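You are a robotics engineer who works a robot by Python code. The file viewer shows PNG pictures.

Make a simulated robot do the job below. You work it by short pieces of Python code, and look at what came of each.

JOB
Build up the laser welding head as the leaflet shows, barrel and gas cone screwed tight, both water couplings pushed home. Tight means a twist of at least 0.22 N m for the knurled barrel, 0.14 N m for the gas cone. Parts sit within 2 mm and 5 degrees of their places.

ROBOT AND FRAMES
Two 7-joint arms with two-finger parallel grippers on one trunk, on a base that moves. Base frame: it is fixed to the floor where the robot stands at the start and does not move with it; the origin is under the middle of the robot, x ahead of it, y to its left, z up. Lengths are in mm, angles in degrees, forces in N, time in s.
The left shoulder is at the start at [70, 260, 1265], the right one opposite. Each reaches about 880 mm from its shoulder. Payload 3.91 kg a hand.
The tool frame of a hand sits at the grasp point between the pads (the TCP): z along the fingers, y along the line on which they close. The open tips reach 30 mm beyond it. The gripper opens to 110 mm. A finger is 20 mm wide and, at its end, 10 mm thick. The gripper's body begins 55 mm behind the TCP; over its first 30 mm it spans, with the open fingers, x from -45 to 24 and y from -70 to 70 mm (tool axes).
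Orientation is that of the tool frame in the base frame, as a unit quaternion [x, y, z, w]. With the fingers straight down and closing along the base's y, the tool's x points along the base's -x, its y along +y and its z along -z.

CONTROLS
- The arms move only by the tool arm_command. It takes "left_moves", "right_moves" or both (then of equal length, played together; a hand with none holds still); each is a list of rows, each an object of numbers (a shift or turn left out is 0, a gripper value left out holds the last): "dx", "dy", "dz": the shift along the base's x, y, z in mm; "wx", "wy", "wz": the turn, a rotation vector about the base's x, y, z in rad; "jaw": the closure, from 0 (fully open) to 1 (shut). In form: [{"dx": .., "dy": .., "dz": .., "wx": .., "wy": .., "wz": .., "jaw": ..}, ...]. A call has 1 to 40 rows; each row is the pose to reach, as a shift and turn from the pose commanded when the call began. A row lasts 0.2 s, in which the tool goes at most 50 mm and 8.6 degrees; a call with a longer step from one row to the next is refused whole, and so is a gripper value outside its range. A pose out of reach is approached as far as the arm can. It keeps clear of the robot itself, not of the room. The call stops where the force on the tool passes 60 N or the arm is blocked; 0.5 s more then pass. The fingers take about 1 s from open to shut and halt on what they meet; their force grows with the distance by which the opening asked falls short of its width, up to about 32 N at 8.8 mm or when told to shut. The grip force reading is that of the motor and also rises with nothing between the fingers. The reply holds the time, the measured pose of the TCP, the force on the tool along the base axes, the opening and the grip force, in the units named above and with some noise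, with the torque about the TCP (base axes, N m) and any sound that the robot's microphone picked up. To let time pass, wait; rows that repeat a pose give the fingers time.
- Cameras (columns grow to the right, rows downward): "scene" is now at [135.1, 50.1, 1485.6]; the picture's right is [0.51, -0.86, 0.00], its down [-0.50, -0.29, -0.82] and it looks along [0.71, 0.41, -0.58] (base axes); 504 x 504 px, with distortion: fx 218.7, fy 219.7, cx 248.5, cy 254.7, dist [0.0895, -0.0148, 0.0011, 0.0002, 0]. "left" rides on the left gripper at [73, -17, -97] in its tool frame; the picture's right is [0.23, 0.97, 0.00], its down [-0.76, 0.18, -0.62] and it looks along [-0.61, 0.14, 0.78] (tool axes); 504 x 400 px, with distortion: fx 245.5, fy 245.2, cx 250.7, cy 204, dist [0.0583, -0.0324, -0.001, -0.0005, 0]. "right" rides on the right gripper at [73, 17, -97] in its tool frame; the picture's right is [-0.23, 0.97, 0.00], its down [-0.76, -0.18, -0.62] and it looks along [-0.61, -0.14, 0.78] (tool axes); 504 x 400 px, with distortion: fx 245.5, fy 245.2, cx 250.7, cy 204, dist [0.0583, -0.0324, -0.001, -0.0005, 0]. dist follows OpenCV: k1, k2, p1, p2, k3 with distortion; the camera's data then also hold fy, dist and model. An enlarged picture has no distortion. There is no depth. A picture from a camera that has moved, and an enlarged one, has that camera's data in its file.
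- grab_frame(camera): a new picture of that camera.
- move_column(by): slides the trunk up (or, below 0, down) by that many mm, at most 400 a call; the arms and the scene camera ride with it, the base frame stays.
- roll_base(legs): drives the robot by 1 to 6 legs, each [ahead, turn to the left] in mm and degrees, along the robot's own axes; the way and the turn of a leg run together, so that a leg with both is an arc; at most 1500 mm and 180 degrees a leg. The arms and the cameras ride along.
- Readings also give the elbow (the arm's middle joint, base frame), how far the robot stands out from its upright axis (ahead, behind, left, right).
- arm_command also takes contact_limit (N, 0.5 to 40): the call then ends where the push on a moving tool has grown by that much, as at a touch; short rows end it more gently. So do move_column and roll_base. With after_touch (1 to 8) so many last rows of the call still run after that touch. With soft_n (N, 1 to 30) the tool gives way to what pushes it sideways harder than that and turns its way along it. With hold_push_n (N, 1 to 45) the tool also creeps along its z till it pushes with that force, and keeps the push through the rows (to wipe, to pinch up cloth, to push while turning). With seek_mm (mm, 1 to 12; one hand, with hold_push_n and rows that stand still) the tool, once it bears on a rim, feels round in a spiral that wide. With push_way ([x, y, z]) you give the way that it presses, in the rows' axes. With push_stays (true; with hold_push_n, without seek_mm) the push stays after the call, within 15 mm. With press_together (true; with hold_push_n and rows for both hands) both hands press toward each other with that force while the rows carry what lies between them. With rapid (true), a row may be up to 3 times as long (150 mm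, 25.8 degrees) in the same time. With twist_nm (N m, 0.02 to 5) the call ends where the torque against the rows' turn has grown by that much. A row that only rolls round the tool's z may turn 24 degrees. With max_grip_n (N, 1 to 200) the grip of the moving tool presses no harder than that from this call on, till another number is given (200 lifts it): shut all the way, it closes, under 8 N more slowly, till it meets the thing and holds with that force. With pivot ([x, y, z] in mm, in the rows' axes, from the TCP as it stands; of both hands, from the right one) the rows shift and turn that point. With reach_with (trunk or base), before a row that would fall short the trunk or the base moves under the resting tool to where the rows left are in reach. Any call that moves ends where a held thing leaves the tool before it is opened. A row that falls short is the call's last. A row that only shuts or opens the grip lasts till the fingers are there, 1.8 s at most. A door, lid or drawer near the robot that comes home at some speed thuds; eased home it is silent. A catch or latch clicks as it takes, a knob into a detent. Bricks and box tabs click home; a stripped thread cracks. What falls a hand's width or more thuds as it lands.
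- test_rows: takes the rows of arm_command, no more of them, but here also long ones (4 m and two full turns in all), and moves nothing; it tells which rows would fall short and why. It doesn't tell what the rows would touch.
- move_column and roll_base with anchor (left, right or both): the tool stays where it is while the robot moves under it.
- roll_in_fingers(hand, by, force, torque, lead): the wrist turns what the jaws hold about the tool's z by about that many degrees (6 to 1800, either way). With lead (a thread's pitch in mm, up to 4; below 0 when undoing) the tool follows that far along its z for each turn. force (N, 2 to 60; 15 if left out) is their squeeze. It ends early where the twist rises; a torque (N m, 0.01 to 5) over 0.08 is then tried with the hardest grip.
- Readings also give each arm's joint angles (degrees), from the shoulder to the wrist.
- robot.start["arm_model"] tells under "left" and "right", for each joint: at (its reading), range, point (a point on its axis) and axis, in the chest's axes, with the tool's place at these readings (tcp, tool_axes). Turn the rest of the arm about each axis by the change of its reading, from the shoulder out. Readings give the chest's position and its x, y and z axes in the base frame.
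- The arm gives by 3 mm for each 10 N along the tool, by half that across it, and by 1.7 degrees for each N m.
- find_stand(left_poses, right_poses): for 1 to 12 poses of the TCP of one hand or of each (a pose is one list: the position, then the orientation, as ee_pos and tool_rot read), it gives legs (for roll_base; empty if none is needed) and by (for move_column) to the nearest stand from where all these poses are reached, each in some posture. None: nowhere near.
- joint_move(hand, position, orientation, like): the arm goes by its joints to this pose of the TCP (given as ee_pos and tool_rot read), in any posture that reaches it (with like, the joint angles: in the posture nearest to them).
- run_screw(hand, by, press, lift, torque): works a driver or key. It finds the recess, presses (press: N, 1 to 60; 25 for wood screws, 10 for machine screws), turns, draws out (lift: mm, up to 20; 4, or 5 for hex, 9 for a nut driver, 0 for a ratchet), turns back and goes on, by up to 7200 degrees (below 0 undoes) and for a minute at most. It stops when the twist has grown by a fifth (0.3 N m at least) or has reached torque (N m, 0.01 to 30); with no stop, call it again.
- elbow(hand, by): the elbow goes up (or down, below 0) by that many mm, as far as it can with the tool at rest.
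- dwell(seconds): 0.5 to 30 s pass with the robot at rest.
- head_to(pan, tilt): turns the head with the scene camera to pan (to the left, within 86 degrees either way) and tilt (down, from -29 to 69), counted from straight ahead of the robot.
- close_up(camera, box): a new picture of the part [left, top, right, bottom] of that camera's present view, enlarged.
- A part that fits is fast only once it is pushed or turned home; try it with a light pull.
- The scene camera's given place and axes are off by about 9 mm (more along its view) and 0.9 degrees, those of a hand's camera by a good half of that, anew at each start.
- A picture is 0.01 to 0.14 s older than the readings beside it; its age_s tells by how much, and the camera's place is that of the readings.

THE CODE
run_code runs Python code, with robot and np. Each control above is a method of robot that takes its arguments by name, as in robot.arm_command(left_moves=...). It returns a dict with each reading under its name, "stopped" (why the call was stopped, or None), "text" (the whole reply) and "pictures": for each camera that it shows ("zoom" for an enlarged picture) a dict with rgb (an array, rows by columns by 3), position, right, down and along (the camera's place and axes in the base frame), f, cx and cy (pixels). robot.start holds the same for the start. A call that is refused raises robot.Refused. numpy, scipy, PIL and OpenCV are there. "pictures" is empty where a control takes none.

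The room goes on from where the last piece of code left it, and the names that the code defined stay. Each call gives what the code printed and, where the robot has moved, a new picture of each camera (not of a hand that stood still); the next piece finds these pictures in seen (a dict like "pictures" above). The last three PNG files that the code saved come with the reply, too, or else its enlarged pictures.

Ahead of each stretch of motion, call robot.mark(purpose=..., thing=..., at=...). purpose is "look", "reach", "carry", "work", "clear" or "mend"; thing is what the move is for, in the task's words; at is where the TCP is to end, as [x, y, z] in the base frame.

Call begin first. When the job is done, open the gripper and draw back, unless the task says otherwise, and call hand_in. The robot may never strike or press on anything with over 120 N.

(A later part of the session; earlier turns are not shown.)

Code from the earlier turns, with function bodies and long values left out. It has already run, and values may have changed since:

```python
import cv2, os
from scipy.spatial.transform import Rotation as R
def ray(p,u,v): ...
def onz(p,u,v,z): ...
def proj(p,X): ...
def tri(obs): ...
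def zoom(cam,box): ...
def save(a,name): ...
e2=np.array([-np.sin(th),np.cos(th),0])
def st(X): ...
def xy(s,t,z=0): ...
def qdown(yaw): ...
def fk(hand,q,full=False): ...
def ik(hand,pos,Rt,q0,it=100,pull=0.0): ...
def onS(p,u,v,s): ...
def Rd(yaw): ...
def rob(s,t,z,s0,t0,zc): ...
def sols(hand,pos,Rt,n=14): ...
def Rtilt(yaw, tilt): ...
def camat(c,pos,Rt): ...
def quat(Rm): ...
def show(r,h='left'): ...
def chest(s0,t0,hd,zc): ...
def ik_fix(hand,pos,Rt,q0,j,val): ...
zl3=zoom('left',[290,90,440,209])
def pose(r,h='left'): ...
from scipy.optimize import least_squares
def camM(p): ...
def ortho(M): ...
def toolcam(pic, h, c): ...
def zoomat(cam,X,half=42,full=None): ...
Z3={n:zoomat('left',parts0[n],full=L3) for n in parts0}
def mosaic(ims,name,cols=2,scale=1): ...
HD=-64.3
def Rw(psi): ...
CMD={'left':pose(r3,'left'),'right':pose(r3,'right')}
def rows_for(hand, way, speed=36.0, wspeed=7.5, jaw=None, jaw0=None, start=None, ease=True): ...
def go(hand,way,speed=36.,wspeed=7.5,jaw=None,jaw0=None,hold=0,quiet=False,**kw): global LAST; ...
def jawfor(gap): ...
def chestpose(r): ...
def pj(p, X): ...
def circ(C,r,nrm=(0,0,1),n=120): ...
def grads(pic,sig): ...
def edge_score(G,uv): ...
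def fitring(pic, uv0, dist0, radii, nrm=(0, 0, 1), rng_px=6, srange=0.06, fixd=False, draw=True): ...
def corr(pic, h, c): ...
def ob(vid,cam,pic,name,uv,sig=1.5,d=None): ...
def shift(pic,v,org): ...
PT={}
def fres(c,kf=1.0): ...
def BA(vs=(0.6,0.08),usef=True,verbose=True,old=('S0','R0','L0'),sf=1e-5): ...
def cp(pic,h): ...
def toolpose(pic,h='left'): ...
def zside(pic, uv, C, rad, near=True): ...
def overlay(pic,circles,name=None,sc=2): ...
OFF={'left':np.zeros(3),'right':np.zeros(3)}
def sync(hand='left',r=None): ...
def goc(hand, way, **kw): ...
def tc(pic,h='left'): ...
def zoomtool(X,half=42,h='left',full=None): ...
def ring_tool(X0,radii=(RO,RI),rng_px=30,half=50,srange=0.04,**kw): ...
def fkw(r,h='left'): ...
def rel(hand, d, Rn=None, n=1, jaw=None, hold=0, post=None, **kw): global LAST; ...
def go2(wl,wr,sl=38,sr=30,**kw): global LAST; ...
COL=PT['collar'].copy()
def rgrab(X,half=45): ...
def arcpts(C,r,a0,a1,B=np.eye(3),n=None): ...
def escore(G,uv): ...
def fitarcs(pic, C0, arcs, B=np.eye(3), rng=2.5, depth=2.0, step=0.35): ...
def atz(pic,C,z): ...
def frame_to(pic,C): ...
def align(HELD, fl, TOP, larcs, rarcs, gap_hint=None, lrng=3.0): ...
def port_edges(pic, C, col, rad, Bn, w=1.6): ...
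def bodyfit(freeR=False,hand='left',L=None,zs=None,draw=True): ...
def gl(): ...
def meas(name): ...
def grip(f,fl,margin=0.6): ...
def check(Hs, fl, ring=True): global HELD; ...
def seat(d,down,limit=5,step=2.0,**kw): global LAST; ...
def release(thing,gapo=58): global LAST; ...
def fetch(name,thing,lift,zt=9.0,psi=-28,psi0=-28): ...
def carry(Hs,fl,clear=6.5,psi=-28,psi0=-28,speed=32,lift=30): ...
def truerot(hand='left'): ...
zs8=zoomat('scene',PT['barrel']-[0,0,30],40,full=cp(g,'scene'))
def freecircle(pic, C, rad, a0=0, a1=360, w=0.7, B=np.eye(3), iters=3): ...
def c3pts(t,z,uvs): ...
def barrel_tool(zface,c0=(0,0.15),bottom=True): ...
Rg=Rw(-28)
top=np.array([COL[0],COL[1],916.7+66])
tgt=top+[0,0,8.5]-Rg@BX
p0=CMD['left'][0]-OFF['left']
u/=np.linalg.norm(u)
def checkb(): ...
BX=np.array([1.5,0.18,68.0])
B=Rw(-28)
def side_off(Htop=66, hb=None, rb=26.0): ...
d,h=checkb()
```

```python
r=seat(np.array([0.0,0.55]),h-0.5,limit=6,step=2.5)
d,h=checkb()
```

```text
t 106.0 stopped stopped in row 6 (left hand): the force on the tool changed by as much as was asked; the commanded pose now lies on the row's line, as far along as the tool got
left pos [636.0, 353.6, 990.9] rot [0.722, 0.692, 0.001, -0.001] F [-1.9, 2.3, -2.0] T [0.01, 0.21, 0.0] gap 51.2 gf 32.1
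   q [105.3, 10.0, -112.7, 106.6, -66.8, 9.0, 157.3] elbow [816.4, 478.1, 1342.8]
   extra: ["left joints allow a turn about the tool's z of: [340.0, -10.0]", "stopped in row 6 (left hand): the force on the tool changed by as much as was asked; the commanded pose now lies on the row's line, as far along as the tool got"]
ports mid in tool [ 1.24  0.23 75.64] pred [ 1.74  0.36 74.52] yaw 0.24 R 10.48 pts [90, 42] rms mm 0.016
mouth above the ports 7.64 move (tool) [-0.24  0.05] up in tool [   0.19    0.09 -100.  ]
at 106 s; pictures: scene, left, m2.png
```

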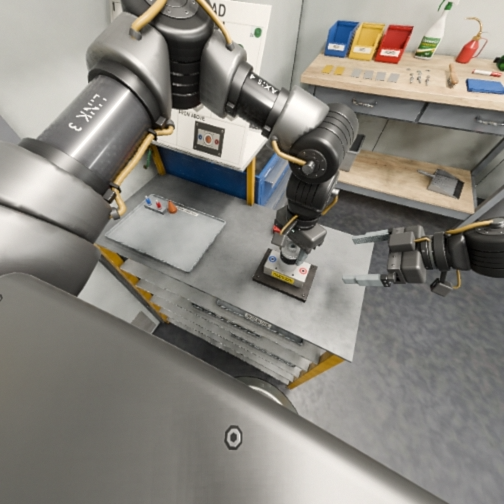

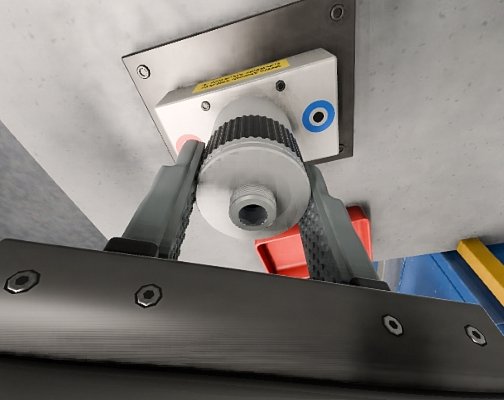

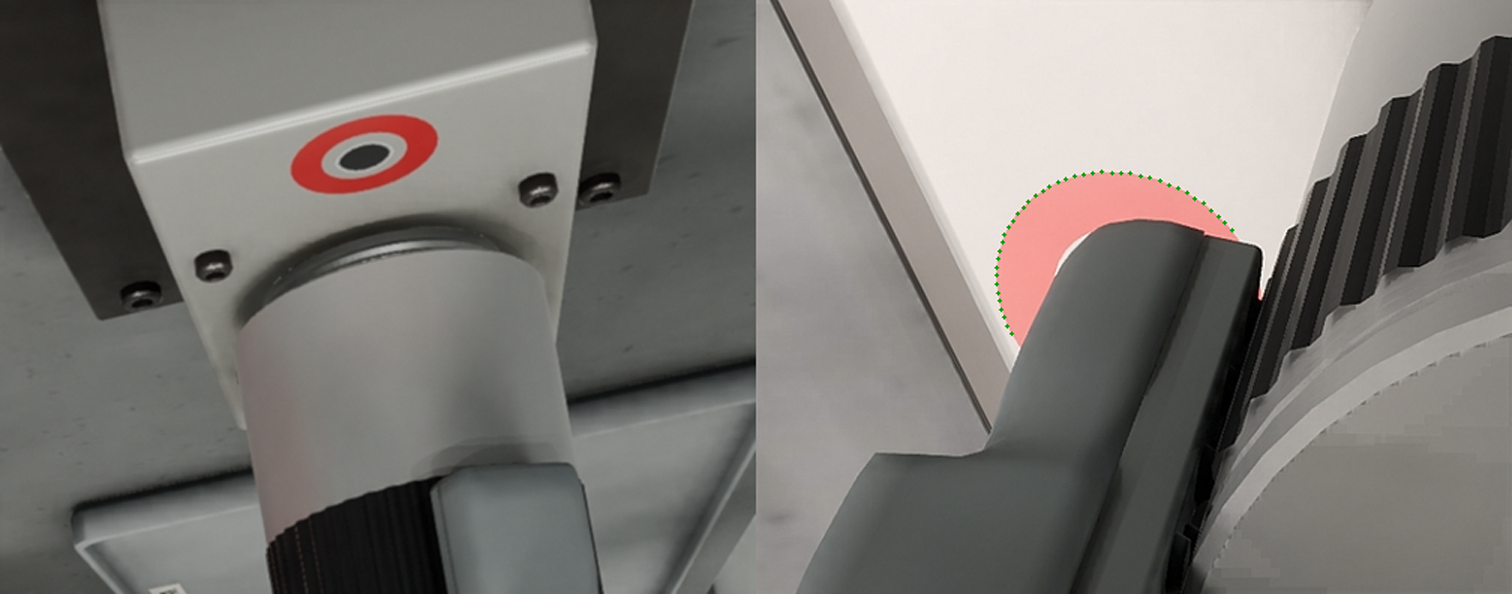

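```python
def screw_rows(deg,step,lead=0.0,axis=None):
    n=int(np.ceil(abs(deg)/step)); ax=np.array([0,0,-1.]) if axis is None else axis
    return [dict(wx=float(ax[0]*np.radians(deg*k/n)),wy=float(ax[1]*np.radians(deg*k/n)),wz=float(ax[2]*np.radians(deg*k/n)),dz=float(-lead*deg*k/n/360)) for k in range(1,n+1)]
robot.mark(purpose='work',thing='knurled barrel (screw it down)',at=[float(COL[0]),float(COL[1]),986.])
B=CMD['left'][1]; piv=[float(v) for v in B@np.array([1.2,0.18,0])]
body0=robot.grab_frame(camera='scene')['pictures']['scene']; zbody0=zoomat('scene',[COL[0],COL[1],890],42,full=cp(body0,'scene'))
try:
    r=robot.arm_command(left_moves=screw_rows(315,18),pivot=piv,hold_push_n=5,twist_nm=0.15)
except robot.Refused as e:
    print('refused',e); r=robot.arm_command(left_moves=screw_rows(315,8.4),pivot=piv,hold_push_n=5,twist_nm=0.15)
LAST=r; show(r); CMD['left']=pose(r)
d,h=checkb(); out=barrel_tool(0.2,(1.1,0.25),False)
```

```text
t 110.2 stopped None
left pos [637.6, 355.8, 990.0] rot [0.4, 0.916, 0.001, 0.0] F [0.4, 5.3, 3.6] T [-0.06, -0.03, 0.04] gap 51.2 gf 32.5
   q [118.5, 1.7, -135.1, 108.8, -40.5, 14.9, -150.9] elbow [762.5, 480.8, 1416.2]
   extra: ["left joints allow a turn about the tool's z of: [20.0, -330.0]"]
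ports mid in tool [ 1.23  0.21 74.38] pred [ 1.82 -1.33 74.31] yaw 0.13 R 10.47 pts [30, 90] rms mm 0.015
mouth above the ports 6.38 move (tool) [-0.26  0.03] up in tool [   0.18   -0.04 -100.  ]
fit [-0.96  0.76  2.78] circles [(array([1.47, 1.73, 2.78]), np.float64(23.59), 0.027), (array([-1.  ,  0.76, -7.22]), np.float64(6.21), 0.022)]
x from the azimuth [np.float64(7.29), np.float64(1.47)]
at 110 s; pictures: scene, left, m2.png, m1.png
```

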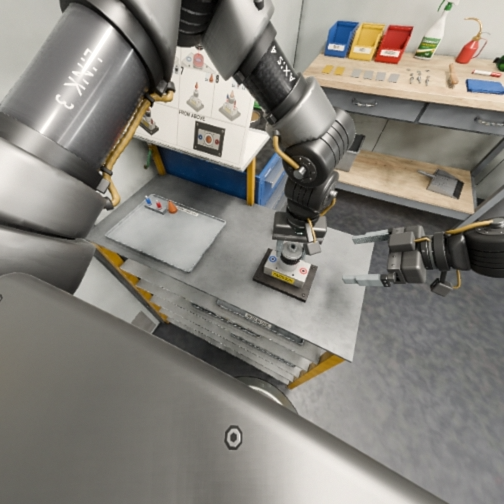

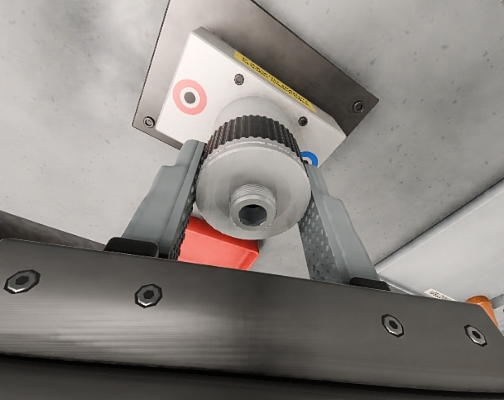

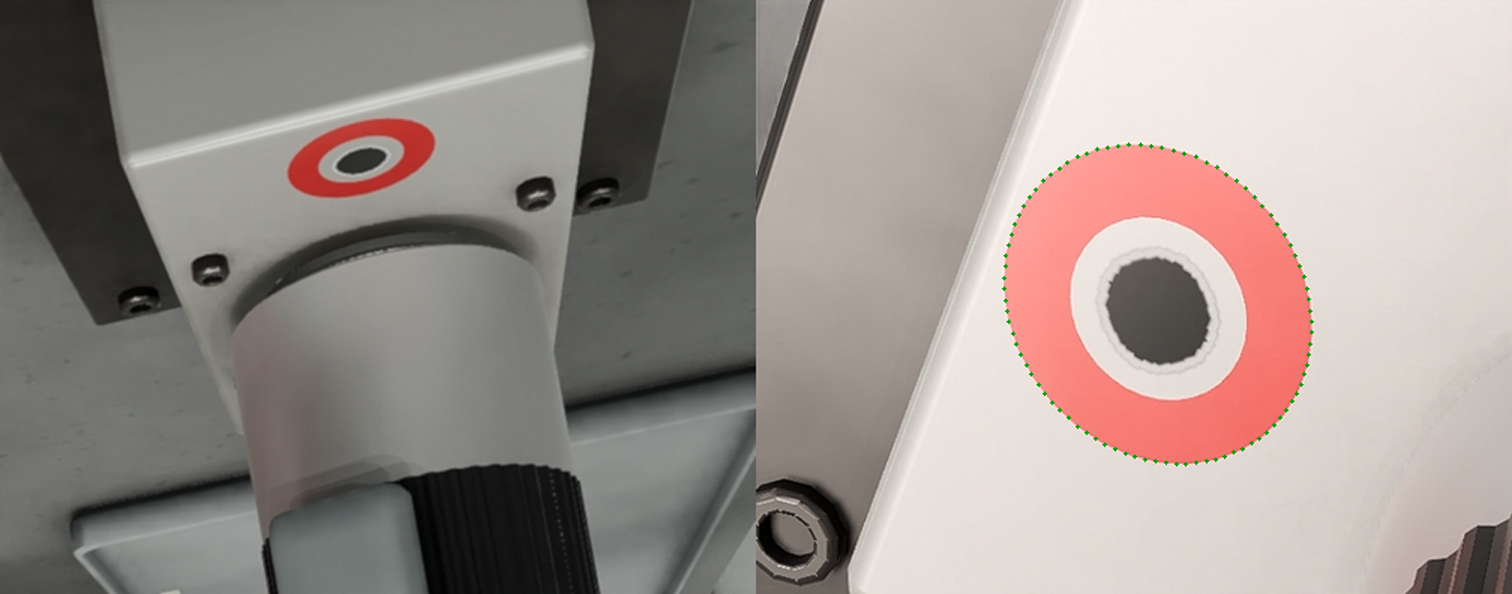

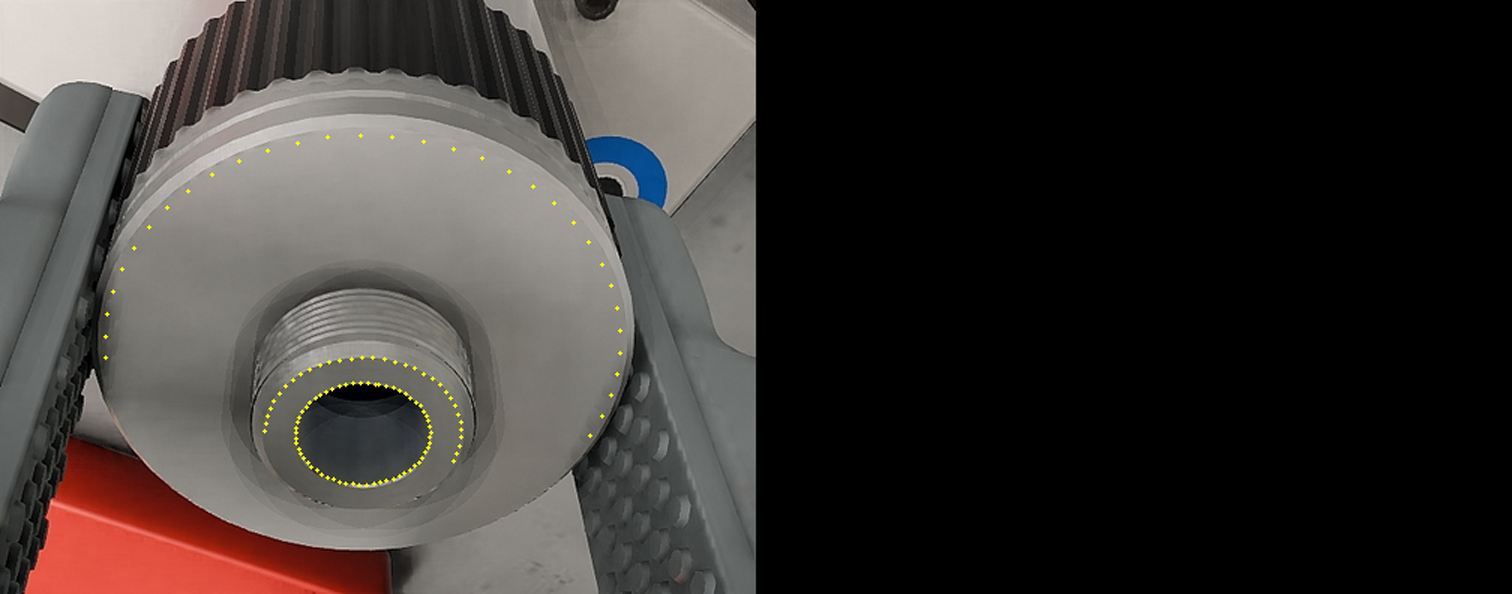

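```python
p,B=pose(LAST); sh=B@np.array([1.2,0.05,0])+np.array([0,-0.6,0.8])
rows=[dict(jaw=jawfor(62))]+[dict(w,dx=float(sh[0]),dy=float(sh[1]),dz=float(sh[2])) for w in screw_rows(-312,22)]
rows[0].update(dx=0.,dy=0.,dz=0.)
try:
    r=robot.arm_command(left_moves=rows)
except robot.Refused as e:
    print('refused',e); rows=[dict(jaw=jawfor(62)),dict(dx=float(sh[0]),dy=float(sh[1]),dz=float(sh[2]))]+rows[1:]; r=robot.arm_command(left_moves=rows)
LAST=r; show(r); CMD['left']=pose(r)
bf=bodyfit(); print('axis at the pads',bf['M']+bf['up']*(bf['M'][2]-18),bf['up']*100)
```

```text
t 115.1 stopped None
left pos [636.4, 353.9, 989.3] rot [0.738, 0.675, 0.005, 0.0] F [1.3, -0.2, -0.3] T [0.0, -0.02, 0.0] gap 62.5 gf 0.0
   q [102.9, 10.6, -109.1, 106.1, -71.0, 7.7, 153.8] elbow [821.5, 478.4, 1327.2]
   extra: ["left joints allow a turn about the tool's z of: [330.0, -20.0]"]
ports mid in tool [ 1.12 -1.71 73.82] pred [ 1.65 -2.73 73.38] yaw 0.13 R 10.47 pts [90, 10] rms mm 0.017
axis at the pads [ 1.24 -1.38 18.  ] [   0.21    0.6  -100.  ]
at 115 s; pictures: scene, left, 375_zoom.png, 376_zoom.png
```

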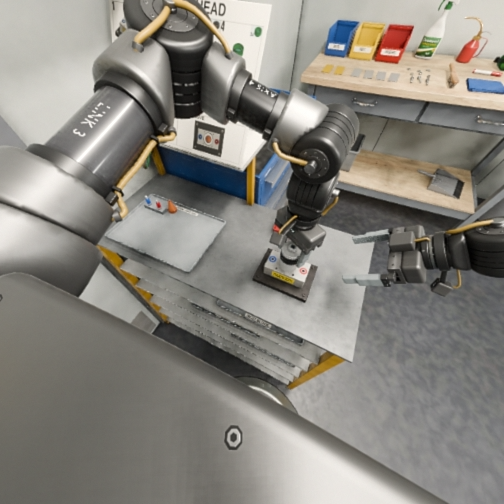

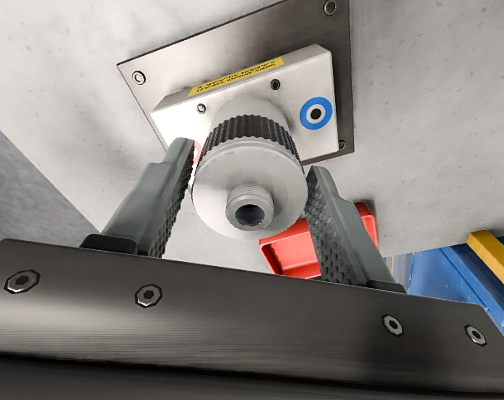

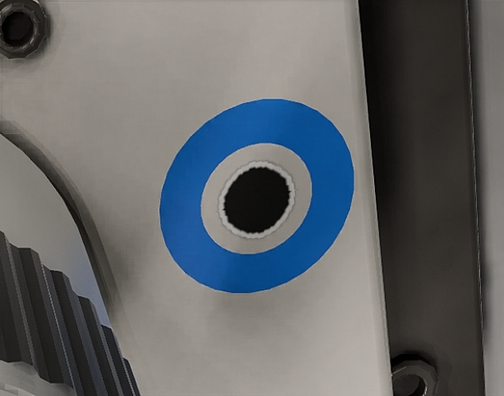

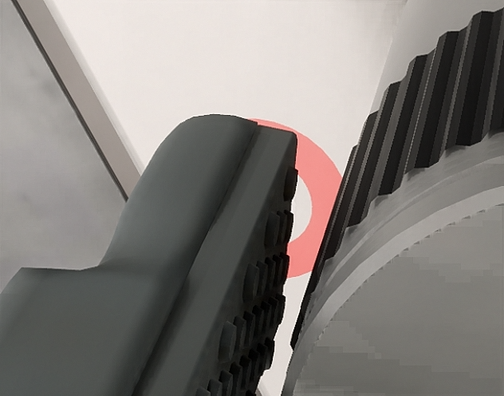

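```python
truerot(); Bc=CMD['left'][1]; yaw=np.degrees(np.arctan2(-Bc[1,0],-Bc[0,0])); Rn=Rd(yaw); print(yaw-HD)
r=rel('left',Rn@np.array([1.0,-1.25,0]),Rn=Rn)
bf=bodyfit(); print('axis at the pads',bf['M']+bf['up']*(bf['M'][2]-18),bf['up']*100)
```

```text
-30.841954999281754
t 115.7 stopped None
left pos [635.8, 354.8, 988.8] rot [0.738, 0.674, -0.001, -0.003] F [-1.1, -0.4, -0.1] T [0.0, -0.02, -0.03] gap 62.5 gf 0.0
   q [102.6, 11.0, -108.8, 106.2, -70.7, 7.7, 153.6] elbow [822.9, 481.3, 1328.9]
   extra: ["left joints allow a turn about the tool's z of: [330.0, -20.0]"]
   cam-TCP [635.01 355.43 989.4 ] moved [-0.75 -0.02 -0.18] asked [-1.16  1.11  0.  ] tilt [ 0.11  0.32 -0.18]
ports mid in tool [ 1.04  0.64 73.75] pred [ 0.66  1.26 72.74] yaw 0.08 R 10.47 pts [90, 21] rms mm 0.098
axis at the pads [ 1.12  0.31 18.  ] [   0.14   -0.58 -100.  ]
at 116 s; pictures: scene, 382_zoom.png, 383_zoom.png
```

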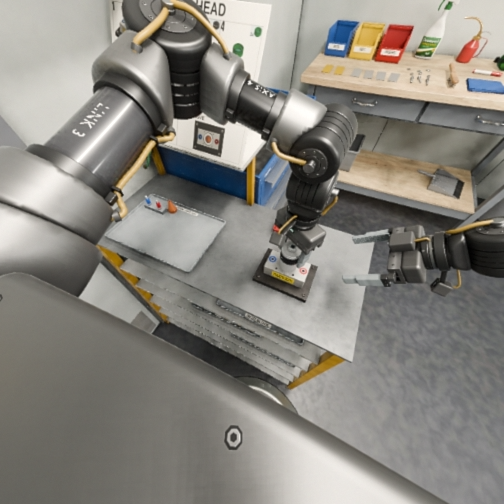

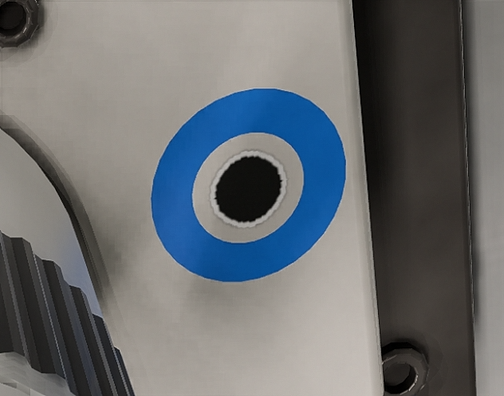

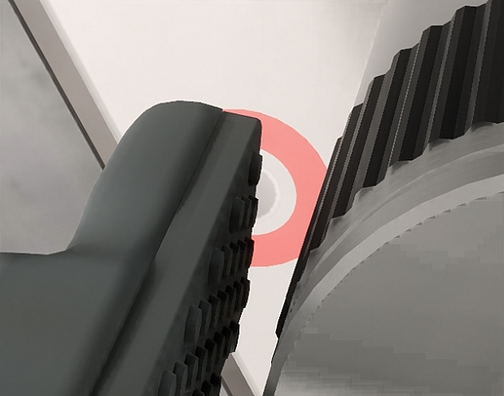

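```python
r=robot.roll_in_fingers(hand='left',by=900,force=15,torque=0.32,lead=1.5); LAST=r; show(r); CMD['left']=pose(r)
def barrel_h():
    # the barrel's mouth above the ports' plane, from the right picture
    pm=(PT['pblue']+PT['pred'])/2
    z=rgrab(pm+[0,0,4],50); pr_=cp(z,'right'); Br=frame_to(pr_,pm)
    fp=fitarcs(pr_,PT['pred'],[(0,10.47,0,360),(0,6,0,360)],Br,depth=0,rng=5)
    off=fp['C']-PT['pred']; G=grads(z,1.0); hs=np.arange(-1,9,0.05)
    sc=np.array([escore(G,pj(pr_,arcpts(pm+off+[0,0,h],26,-80,80,Br))).mean() for h in hs])
    pk=sorted([i for i in range(1,len(hs)-1) if sc[i]>sc[i-1] and sc[i]>=sc[i+1]],key=lambda i:-sc[i])[:2]
    print('barrel mouth above the body',[(round(hs[i],2),round(sc[i],1)) for i in pk]); return z
z=barrel_h()
g=robot.grab_frame(camera='scene')['pictures']['scene']; zb=zoomat('scene',[COL[0],COL[1],890],42,full=cp(g,'scene'))
mosaic([z,zbody0,zb],'m1.png',3)
```

```text
t 162.8 stopped the twist at the wrist rose to the torque asked for
left pos [636.1, 355.5, 984.5] rot [0.735, -0.678, -0.001, -0.002] F [-0.6, 1.1, -0.3] T [0.06, -0.02, 0.0] gap 66.2 gf 0.0
   q [95.4, 12.5, -98.6, 105.1, -81.5, 3.3, -18.4] elbow [830.1, 480.5, 1285.2]
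   extra: ['fingers rolled: 748.0', 'strokes: 6', 'stopped: the twist at the wrist rose to the torque asked for']
barrel mouth above the body [(np.float64(2.1), np.float64(5.5)), (np.float64(0.2), np.float64(4.3))]
at 163 s; pictures: scene, left, m1.png
```

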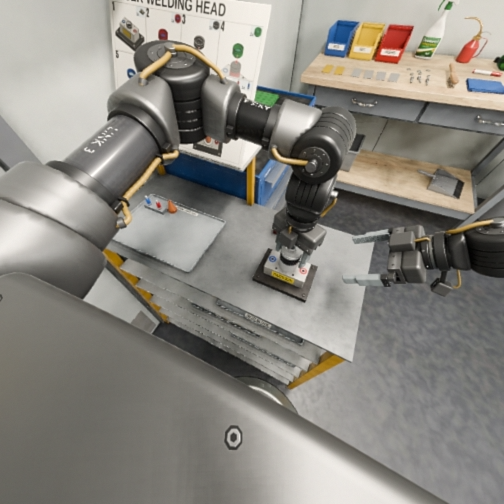

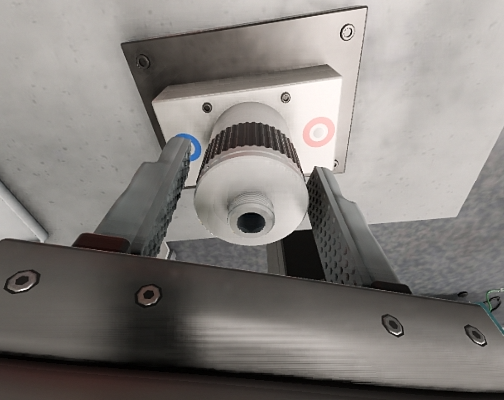

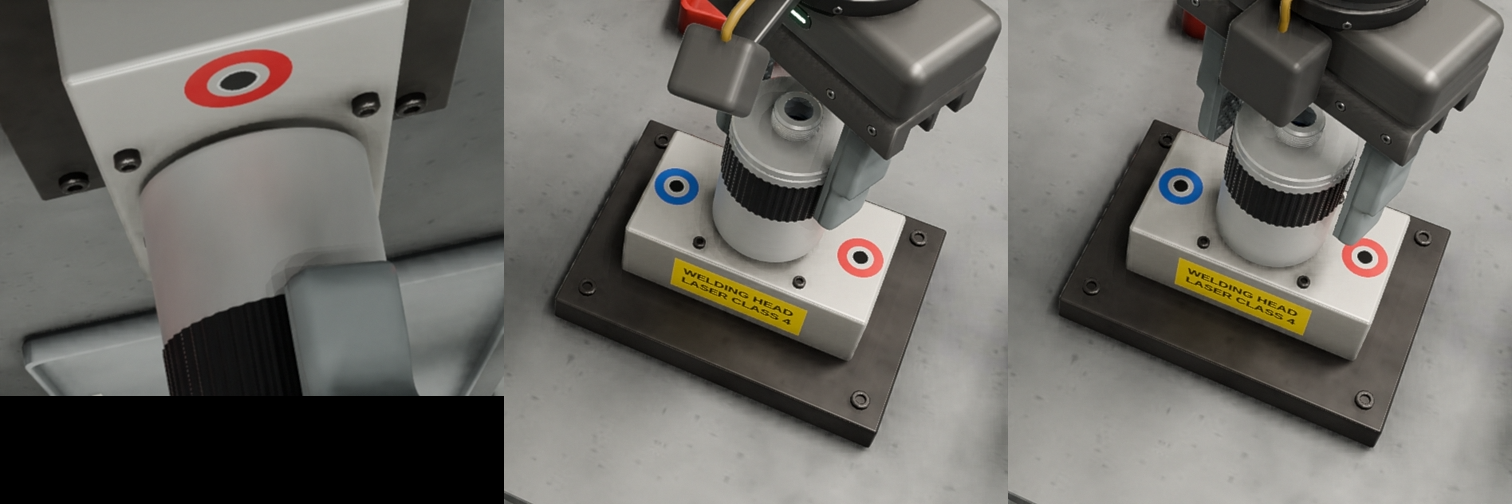

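```python
bf=bodyfit(); M=bf['M']; up=bf['up']; L=bf['L']
X0=M+up*70; z1=zoomtool(X0+[6,0,4],80,full=L); t1=tc(z1); G=grads(z1,0.9)
Bn=bf['B'].T@np.diag([1,-1,-1.]); Bn=ortho(np.array([np.array([1,0,0])-up*up[0],np.cross(-up,[1,0,0]),-up]).T)
def scan(t,G,rad,hs,a0,a1):
    sc=np.array([escore(G,pj(t,arcpts(M+up*h,rad,a0,a1,Bn))).mean() for h in hs])
    return [(round(float(hs[i]),2),round(float(sc[i]),1)) for i in sorted([i for i in range(1,len(hs)-1) if sc[i]>sc[i-1] and sc[i]>=sc[i+1]],key=lambda i:-sc[i])[:5]]
print('outer R26 edges',scan(t1,G,26,np.arange(60,74,0.05),-50,40))
print('bore top',scan(t1,G,6.1,np.arange(76,85,0.05),0,360))
z2=zoomtool(M+up*5+[22,0,0],50,full=L); t2=tc(z2); print('mouth',scan(t2,grads(z2,0.9),26,np.arange(-1,8,0.05),-50,40))
z3=zoomtool(M+up*79,42,full=L)
mosaic([overlay(t1,[(M+up*70.5,25.3),(M+up*80.5,9)],sc=1),z2,z3],'m1.png',3)
```

```text
ports mid in tool [-1.51  0.13 69.73] pred [ 1.18  0.15 68.45] yaw 0.08 R 10.47 pts [50, 90] rms mm 0.021
outer R26 edges [(61.85, 5.0), (70.35, 4.6), (61.25, 4.5), (65.6, 3.1), (66.95, 2.5)]
bore top [(81.25, 6.3), (84.9, 1.8), (77.65, 1.8), (84.15, 1.7), (84.25, 1.7)]
mouth [(2.3, 3.1), (0.65, 3.0), (4.75, 1.3), (6.8, 0.9), (6.4, 0.9)]
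at 163 s; pictures: m1.png
```

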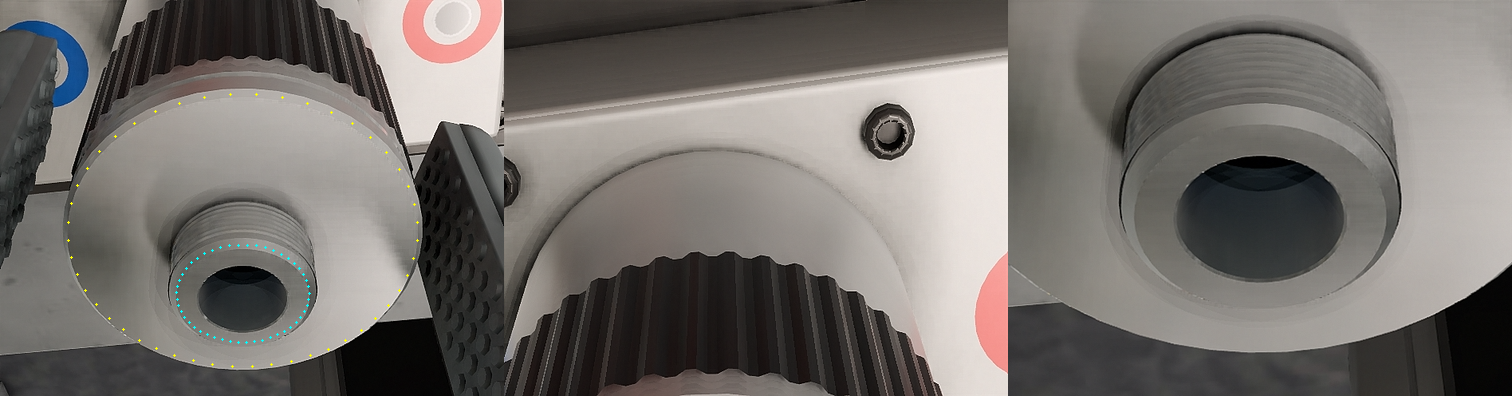

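```python
p3=cp(zl3,'left'); p8=cp(zs8,'scene')
X,e=tri([(p3,286,115),(p8,224/1.5,376/1.5)]); print('block top near-left',st(X),e); zt_=X[2]
for uv in [(281,160),(462,86)]: print(st(onz(p3,*uv,zt_)))
print('far-left by scene',st(onz(p8,263/1.5,337/1.5,zt_)))
for uv in [(100,259),(250,233),(400,207)]: print('rim top',st(onz(p3,*uv,872)))
Xc=PT['cone']; print(st(Xc))
g=robot.grab_frame(camera='scene')['pictures']['scene']; zs9=zoomat('scene',Xc-[0,0,20],24,full=cp(g,'scene'))
cs=[(Xc,3),(Xc-[0,0,31],15),(Xc-[0,0,42.7],15)]
def poly(im,pic,P,sc,col=(255,0,0)):
    cv2.polylines(im,[np.round(pj(pic,np.array(P))*sc).astype(np.int32)],True,col,1)
im1=overlay(cp(zs9,'scene'),cs); im2=overlay(cp(Z3['cone'],'left'),cs)
for sg in (1,-1):
    P=[np.array([Xc[0],Xc[1],866])+Rw(-12)@np.array([x,sg*y,0]) for x,y in ((-10,22),(10,22),(10,32),(-10,32))]
    print([st(a)[:2].round() for a in P]); poly(im1,cp(zs9,'scene'),P,2); poly(im2,cp(Z3['cone'],'left'),P,2)
mosaic([im1[100:900,100:900],im2[:,200:]],'m1.png')
```

```text
block top near-left [1203.85    5.13  876.64] [0.8687907679026686, 0.8687907679027101]
[1204.05  -17.5   876.64]
[1284.29    3.88  876.64]
far-left by scene [1203.36  -18.89  876.64]
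rim top [1114.05  -60.06  872.  ]
rim top [1193.82  -59.97  872.  ]
rim top [1270.13  -59.89  872.  ]
[1187.95  -28.8   904.68]
[array([1207.,  -43.]), array([1212.,  -23.]), array([1221.,  -25.]), array([1217.,  -45.])]
[array([1164.,  -34.]), array([1168.,  -15.]), array([1159.,  -13.]), array([1155.,  -32.])]
at 163 s; pictures: m1.png
```

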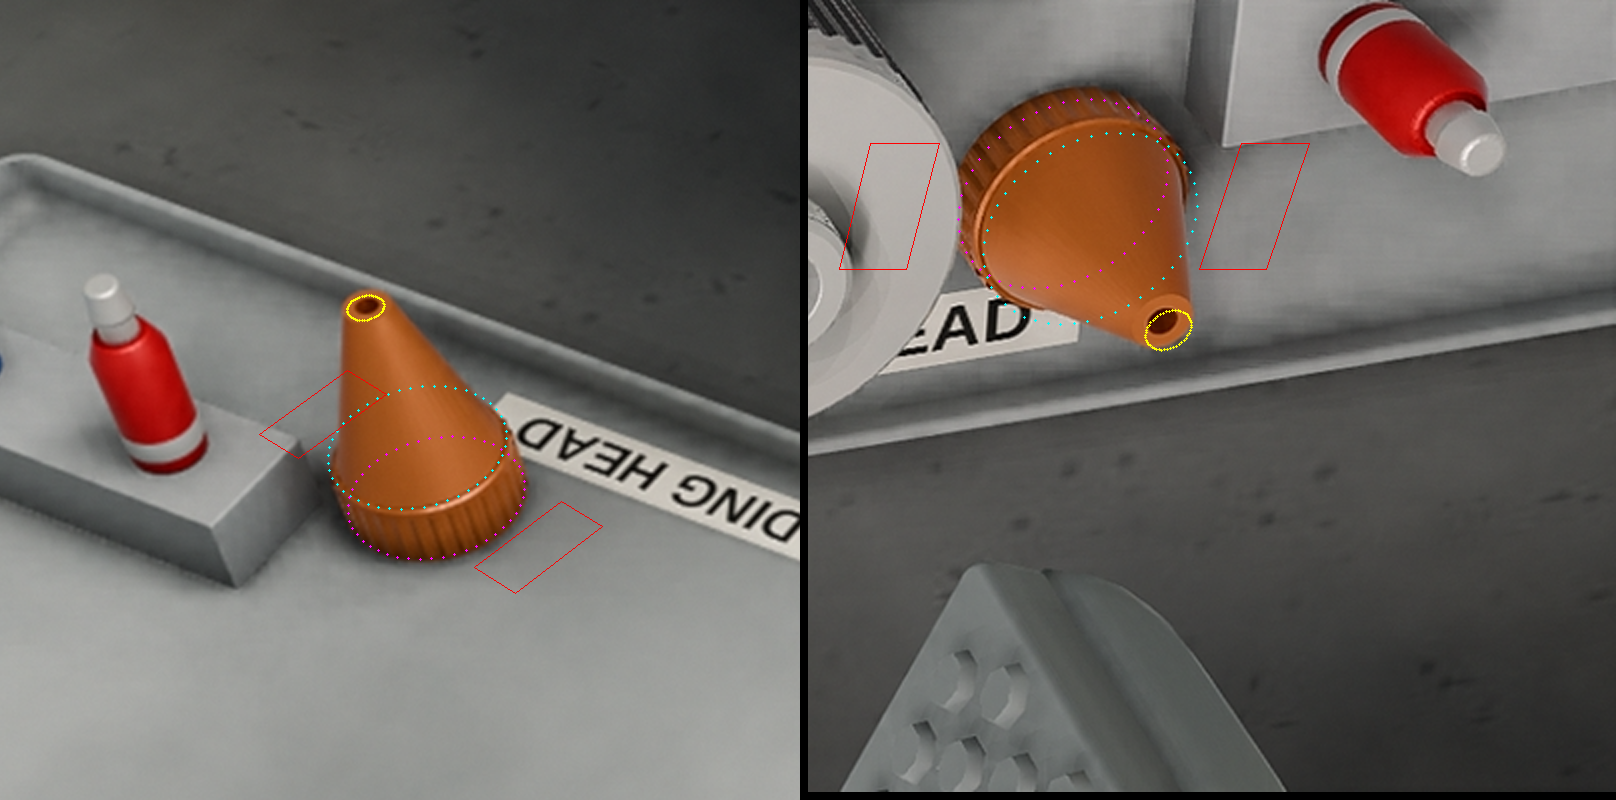

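```python
truerot(); OFF['left']=np.zeros(3)
def Rp(psi,tilt): return Rtilt(HD+psi,tilt)
Rc_=Rp(-23,7); CONE=xy(1187.6,-28.3,862.2)
gp=CONE+[0,0,8.6]-Rc_@np.array([0,0,26.]); print(gp,st(gp))
pre=gp+[0,0,52]+e2*3
p0=CMD['left'][0].copy()
way=[(p0+[0,0,52],Rp(-201,0)),(xy(780,55,1052),Rp(-180,0)),(xy(920,62,1040),Rp(-125,0)),(xy(1070,50,1005),Rp(-65,3)),(xy(1175,5,968),Rp(-27,7)),(pre,Rc_)]
pc,Rc=chestpose(LAST); q=np.array(LAST['left_joint angles'])
for w in way:
    q,ep,er,pts=ik('left',Rc.T@(w[0]-pc),Rc.T@w[1],q,pull=0.05); print(q.round(),round(ep,1),'wrist',st(Rc@pts[5]+pc).round(),'elbow',st(Rc@pts[3]+pc).round())
rows=rows_for('left',way,36,8.0); print(len(rows),robot.test_rows(left_moves=rows)['text'])
```

```text
[1085.63  485.11  896.61] [1188.82  -25.37  896.61]
[ 110.   11. -109.  108.  -70.   14.  -15.] 0.0 wrist [ 727.   50. 1226.] elbow [ 951.   94. 1372.]
[ 114.   19. -112.  115.  -68.   15.    4.] 0.0 wrist [ 780.   55. 1242.] elbow [1000.  112. 1394.]
[ 115.   39. -117.  120.  -71.   11.   44.] 0.0 wrist [ 920.   62. 1230.] elbow [1123.  166. 1373.]
[ 111.   59. -118.  108.  -75.    8.   73.] 0.0 wrist [1079.   54. 1195.] elbow [1215.  246. 1318.]
[ 101.   64. -112.   86.  -71.    6.   85.] 0.0 wrist [1185.   26. 1157.] elbow [1230.  262. 1279.]
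[  95.   60. -109.   75.  -70.    7.   84.] 0.0 wrist [1198.   -1. 1137.] elbow [1216.  238. 1264.]
26 every row is in reach
at 163 s; pictures: scene
```

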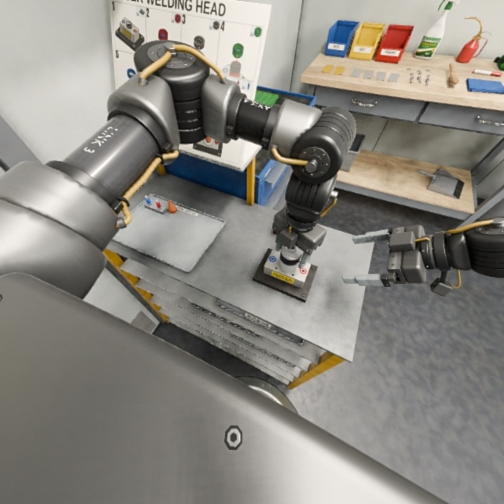

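```python
def run(hand,way,rows,**kw):
    global LAST
    r=robot.arm_command(**{hand+'_moves':rows},**kw); LAST=r
    CMD[hand]=(np.array(way[-1][0],float),way[-1][1]) if not r['stopped'] else pose(r,hand)
    show(r,hand); p,B,pic=sync(hand,r); print('   cam-TCP',p,'miss',p-np.array(way[-1][0]),'tilt',np.degrees(R.from_matrix(B@way[-1][1].T).as_rotvec()),'elbow',st(np.array(r[hand+'_elbow'])))
    return r
for i,w in enumerate(rows):
    if i>=5: w['jaw']=float(np.interp(i,[5,14],[jawfor(66),jawfor(44)]))
rows.append(dict(rows[-1]))
robot.mark(purpose='reach',thing='gas cone',at=[float(v) for v in gp])
r=run('left',way,rows)
def toolframe_up(B): # base axes expressed in the tool, arranged so that x points to the camera side
    up=B.T@np.array([0,0,1.]); x=np.array([1.,0,0])-up*up[0]; x/=np.linalg.norm(x); return np.array([x,np.cross(up,x),up]).T
L10=gl(); p,B=toolpose(L10); X0=B.T@(CONE-p); U=toolframe_up(B); print(X0)
zc=zoomtool(X0+U[:,2]*20,48,full=L10)
save(overlay(tc(zc),[(X0,15,U[:,2]),(X0+U[:,2]*11,14.3,U[:,2]),(X0+U[:,2]*42,3.3,U[:,2])]),'m1.png')
```

```text
t 168.7 stopped None
left pos [1082.8, 489.2, 949.5] rot [0.688, 0.723, -0.042, 0.043] F [-0.1, -0.5, 0.0] T [0.02, -0.02, -0.01] gap 44.1 gf 0.1
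   q [101.2, 58.3, -120.4, 76.7, -64.1, 11.0, 87.0] elbow [996.1, 728.4, 1283.3]
   extra: ["left joints allow a turn about the tool's z of: [260.0, -90.0]"]
   cam-TCP [1083.64  488.61  950.04] miss [-0.71  0.79  1.43] tilt [0.15 0.16 0.16] elbow [1211.84  232.84 1283.3 ]
[ 3.74  2.04 88.01]
at 169 s; pictures: scene, left, m1.png
```

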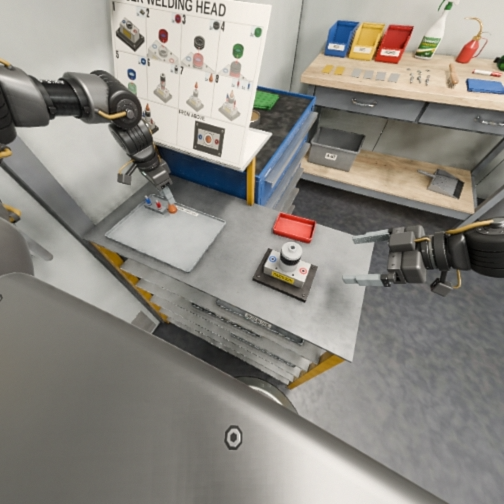

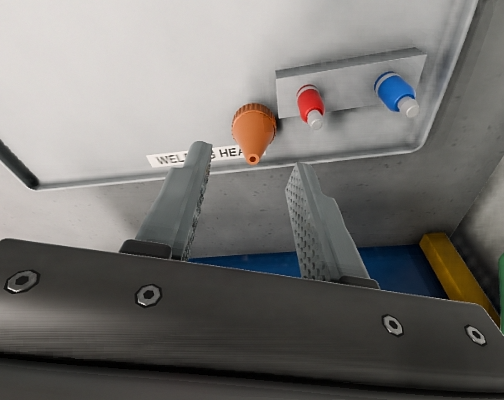

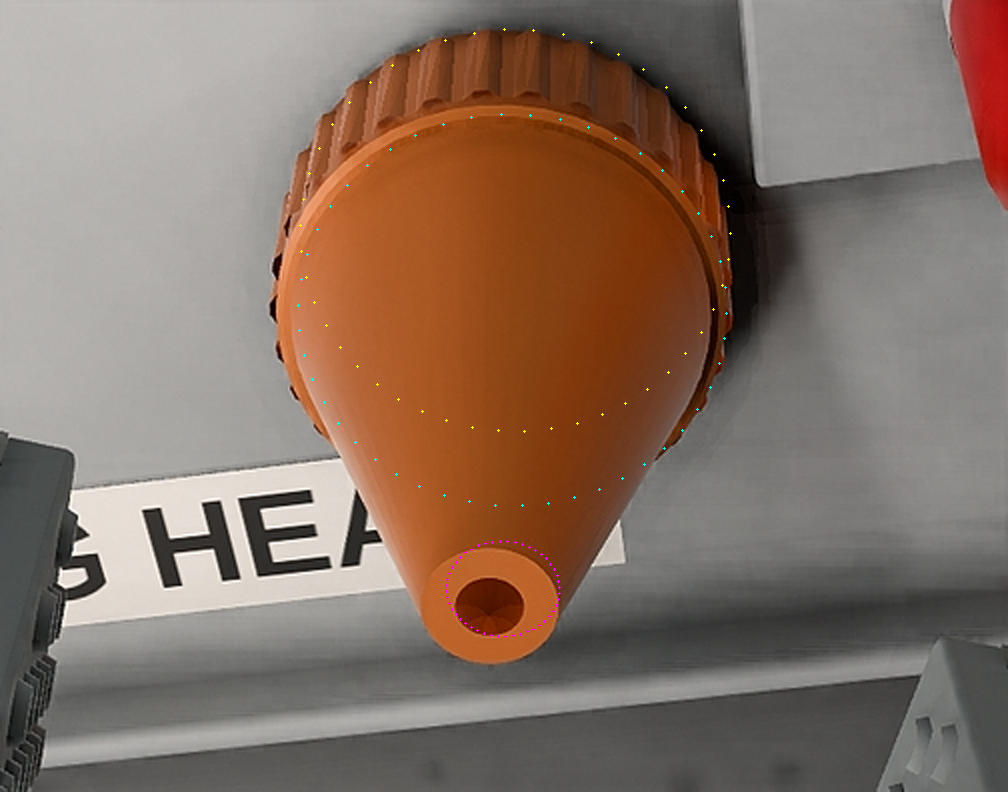

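```python
t=tc(zc); up=U[:,2]
def onplane(t,uv,C,n):
    o,w=ray(t,*uv); return o+w*((C-o)@n)/(w@n)
def cfit(t,uvs,C,U,a0=0,a1=360,w=0.4):
    P=np.array([U.T@(onplane(t,uv,C,U[:,2])-C) for uv in uvs]); s=least_squares(lambda x:np.linalg.norm(P[:,:2]-x[:2],axis=1)-x[2],[0,0,10])
    c=freecircle(t,C+U@np.r_[s.x[:2],0],s.x[2],a0,a1,w,U); return U.T@(c[0]-X0),round(c[1],2),round(c[2],3)
for h in (42,43,44): print('tip',h,cfit(t,np.array([(421,605),(490,548),(559,605),(490,663)])/2,X0+up*h,U),cfit(t,np.array([(455,606),(490,578),(524,606),(490,636)])/2,X0+up*h,U))
for h in (11,12): print('shoulder',h,cfit(t,np.array([(281,290),(350,165),(505,105),(660,165),(722,290)])/2,X0+up*h,U,-80,80))
Z10={'cred':zoomtool(B.T@(PT['cred']-[0,0,18]-p),42,full=L10),'cblue':zoomtool(B.T@(PT['cblue']-[0,0,18]-p),42,full=L10)}
mosaic([Z10['cred'],Z10['cblue']],'m1.png',2,1.5)
```

```text
tip 42 (array([-1.38,  0.48, 42.  ]), np.float64(4.06), 0.021) (array([-1.39,  0.48, 42.  ]), np.float64(2.01), 0.021)
tip 43 (array([-0.7 ,  0.61, 43.  ]), np.float64(4.03), 0.02) (array([-0.7 ,  0.62, 43.  ]), np.float64(2.0), 0.021)
tip 44 (array([-0.01,  0.75, 44.  ]), np.float64(3.99), 0.021) (array([-0.01,  0.76, 44.  ]), np.float64(1.98), 0.021)
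shoulder 11 (array([-0.4,  0.7, 11. ]), np.float64(15.11), 0.026)
shoulder 12 (array([ 0.14,  0.8 , 12.  ]), np.float64(15.02), 0.028)
at 169 s; pictures: m1.png
```

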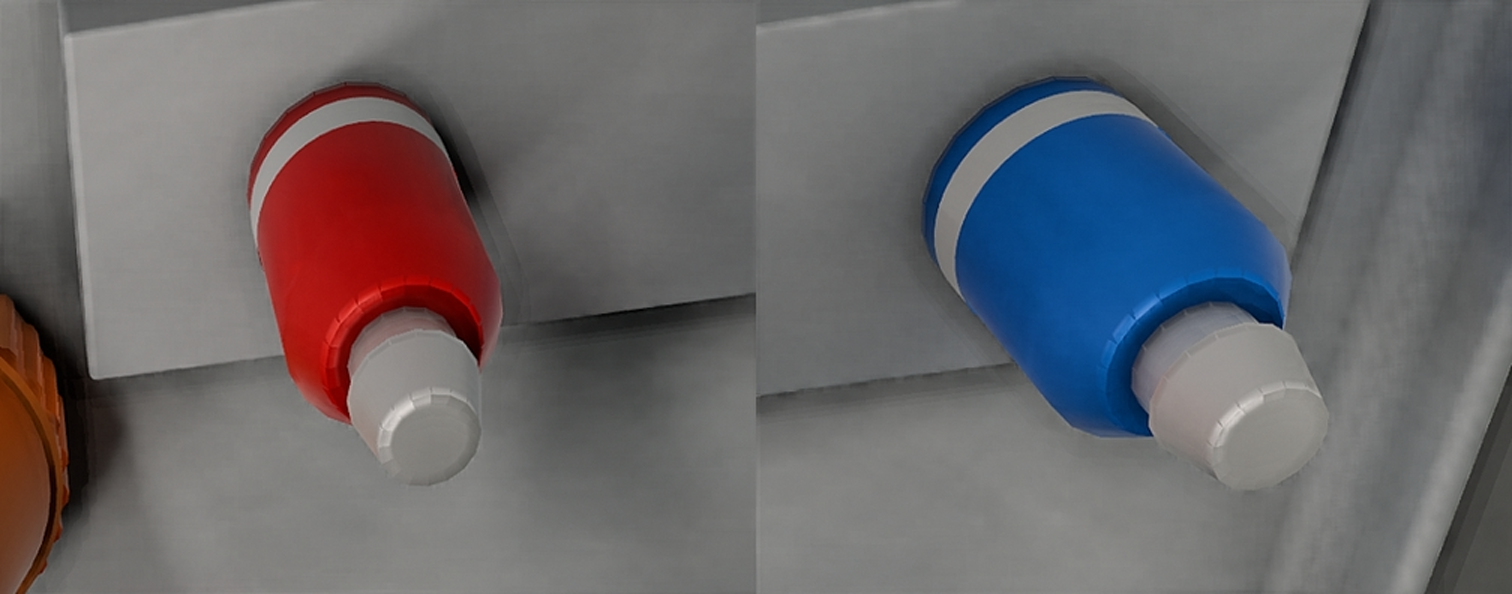

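```python
Cb=X0+U@np.array([0.05,0.78,0]); WANT=np.array([1.05,0.15,34.5])
dlt=B@(Cb-WANT)+[0,0,3.0]; print(dlt)
r=rel('left',dlt,n=4,hold=1)
def cone_tool(Cb0,rng=3.0):
    L=gl(); p,B=toolpose(L); U=toolframe_up(B); up=U[:,2]
    z=zoomtool(Cb0+up*22,64,full=L); t=tc(z)
    ft=fitarcs(t,Cb0+up*44,[(0,4.0,0,360),(0,2.0,0,360)],U,rng=rng,depth=0,step=0.25)
    # slide along the tip's ray till the shoulder fits
    G=grads(z,0.9); best=[]
    for s in np.arange(-6,6,0.05):
        C=ft['C']+ft['w']*s; best.append((escore(G,pj(t,arcpts(C-up*32,15.0,-85,85,U))).mean(),s))
    b=max(best); C=ft['C']+ft['w']*b[1]; Cb=C-up*44
    a=freecircle(t,C,4.0,0,360,0.25,U); sh=freecircle(t,C-up*32,15,-80,80,0.3,U)
    print('cone base in tool',Cb,'score',round(b[0],1),'tip R',round(a[1],3),'shoulder',U.T@(sh[0]-(C-up*32)),round(sh[1],2))
    save(overlay(t,[(C,4,up),(C-up*32,15,up),(Cb,15.3,up)],sc=2),'m1.png'); return Cb,U,B
Cb,U,B=cone_tool(WANT+[0.36,0,3.0])
```

```text
[  1.15  -3.6  -50.46]
t 170.1 stopped None
left pos [1086.3, 483.9, 898.6] rot [0.688, 0.723, -0.042, 0.042] F [0.2, -0.3, -0.3] T [0.02, 0.01, 0.04] gap 44.1 gf 0.1
   q [93.8, 56.4, -119.8, 72.3, -58.2, 10.5, 85.9] elbow [992.3, 716.0, 1256.3]
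   extra: ["left joints allow a turn about the tool's z of: [270.0, -90.0]"]
   cam-TCP [1085.95  484.38  900.69] moved [  2.31  -4.23 -49.35] asked [  1.15  -3.6  -50.46] tilt [0.15 0.04 0.11]
cone base in tool [ 0.31 -1.51 39.09] score 4.6 tip R 4.057 shoulder [ 0.45  0.11 -0.  ] 14.61
at 170 s; pictures: scene, left, m1.png
```

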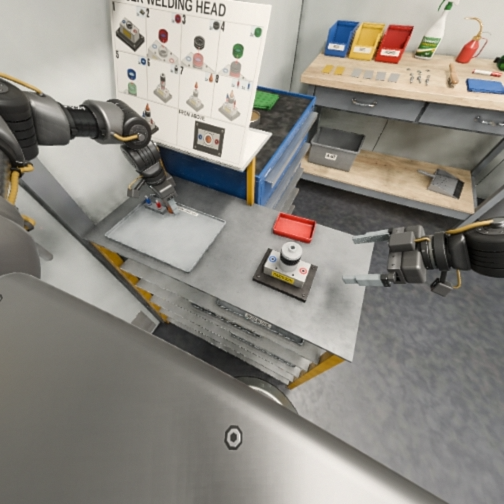

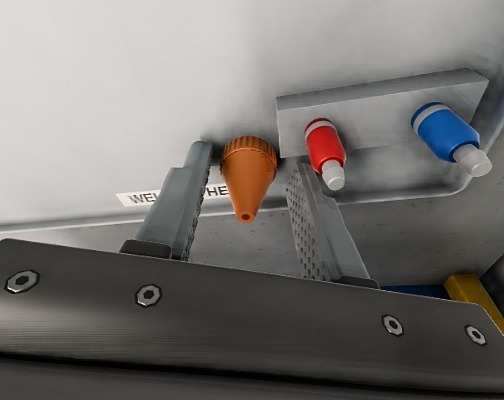

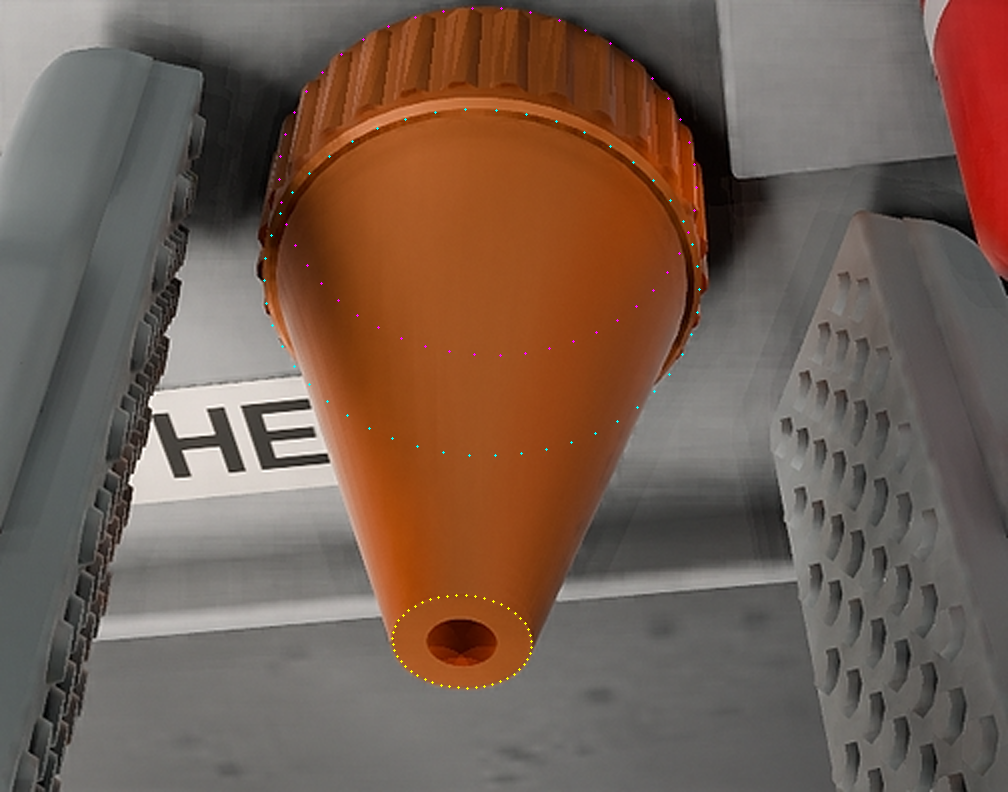

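```python
B=CMD['left'][1]
r=rel('left',B@np.array([0.3,-1.5,2.7]),post=[1.0])
def cone_tool(Cb0,rng=3.0,U=None):
    L=gl(); p,B=toolpose(L); U=toolframe_up(B) if U is None else U; up=U[:,2]
    z=zoomtool(Cb0+up*22,64,full=L); t=tc(z)
    ft=fitarcs(t,Cb0+up*44,[(0,4.0,0,360),(0,2.0,0,360)],U,rng=rng,depth=0,step=0.25)
    G=grads(z,0.9); best=[]
    for s in np.arange(-6,6,0.05):
        C=ft['C']+ft['w']*s; best.append((escore(G,pj(t,arcpts(C-up*32,14.5,-85,85,U))).mean()+escore(G,pj(t,arcpts(C-up*32+up*-0.6,15.0,-85,85,U))).mean()+escore(G,pj(t,arcpts(C-up*44,15.2,-60,60,U))).mean(),s))
    b=max(best); C=ft['C']+ft['w']*b[1]; Cb=C-up*44
    a=freecircle(t,C,4.0,0,360,0.25,U)
    print('cone base in tool',Cb,'score',round(b[0],1),'tip R',round(a[1],3),'base by tip size',t['position']+(C-t['position'])*4.0/a[1]-up*44)
    save(overlay(t,[(C,4,up),(C-up*32,14.5,up),(Cb,15.2,up)],sc=2),'m1.png'); return Cb,U,B
Cb,U,B=cone_tool(WANT)
```

```text
t 171.3 stopped None
left pos [1083.9, 484.9, 895.3] rot [0.688, 0.723, -0.041, 0.041] F [0.0, 0.2, 0.2] T [0.01, -0.01, -0.01] gap 29.0 gf 32.3
   q [93.3, 56.3, -119.6, 72.5, -57.9, 10.2, 86.2] elbow [991.7, 713.8, 1253.6]
   extra: ["left joints allow a turn about the tool's z of: [270.0, -90.0]"]
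   cam-TCP [1084.08  484.27  897.17] moved [-1.86 -0.12 -3.52] asked [-1.5  -0.1  -2.72] tilt [0.19 0.21 0.17]
cone base in tool [ 0.91  0.26 34.49] score 13.3 tip R 3.993 base by tip size [ 0.79  0.28 34.62]
at 171 s; pictures: scene, left, m1.png
```

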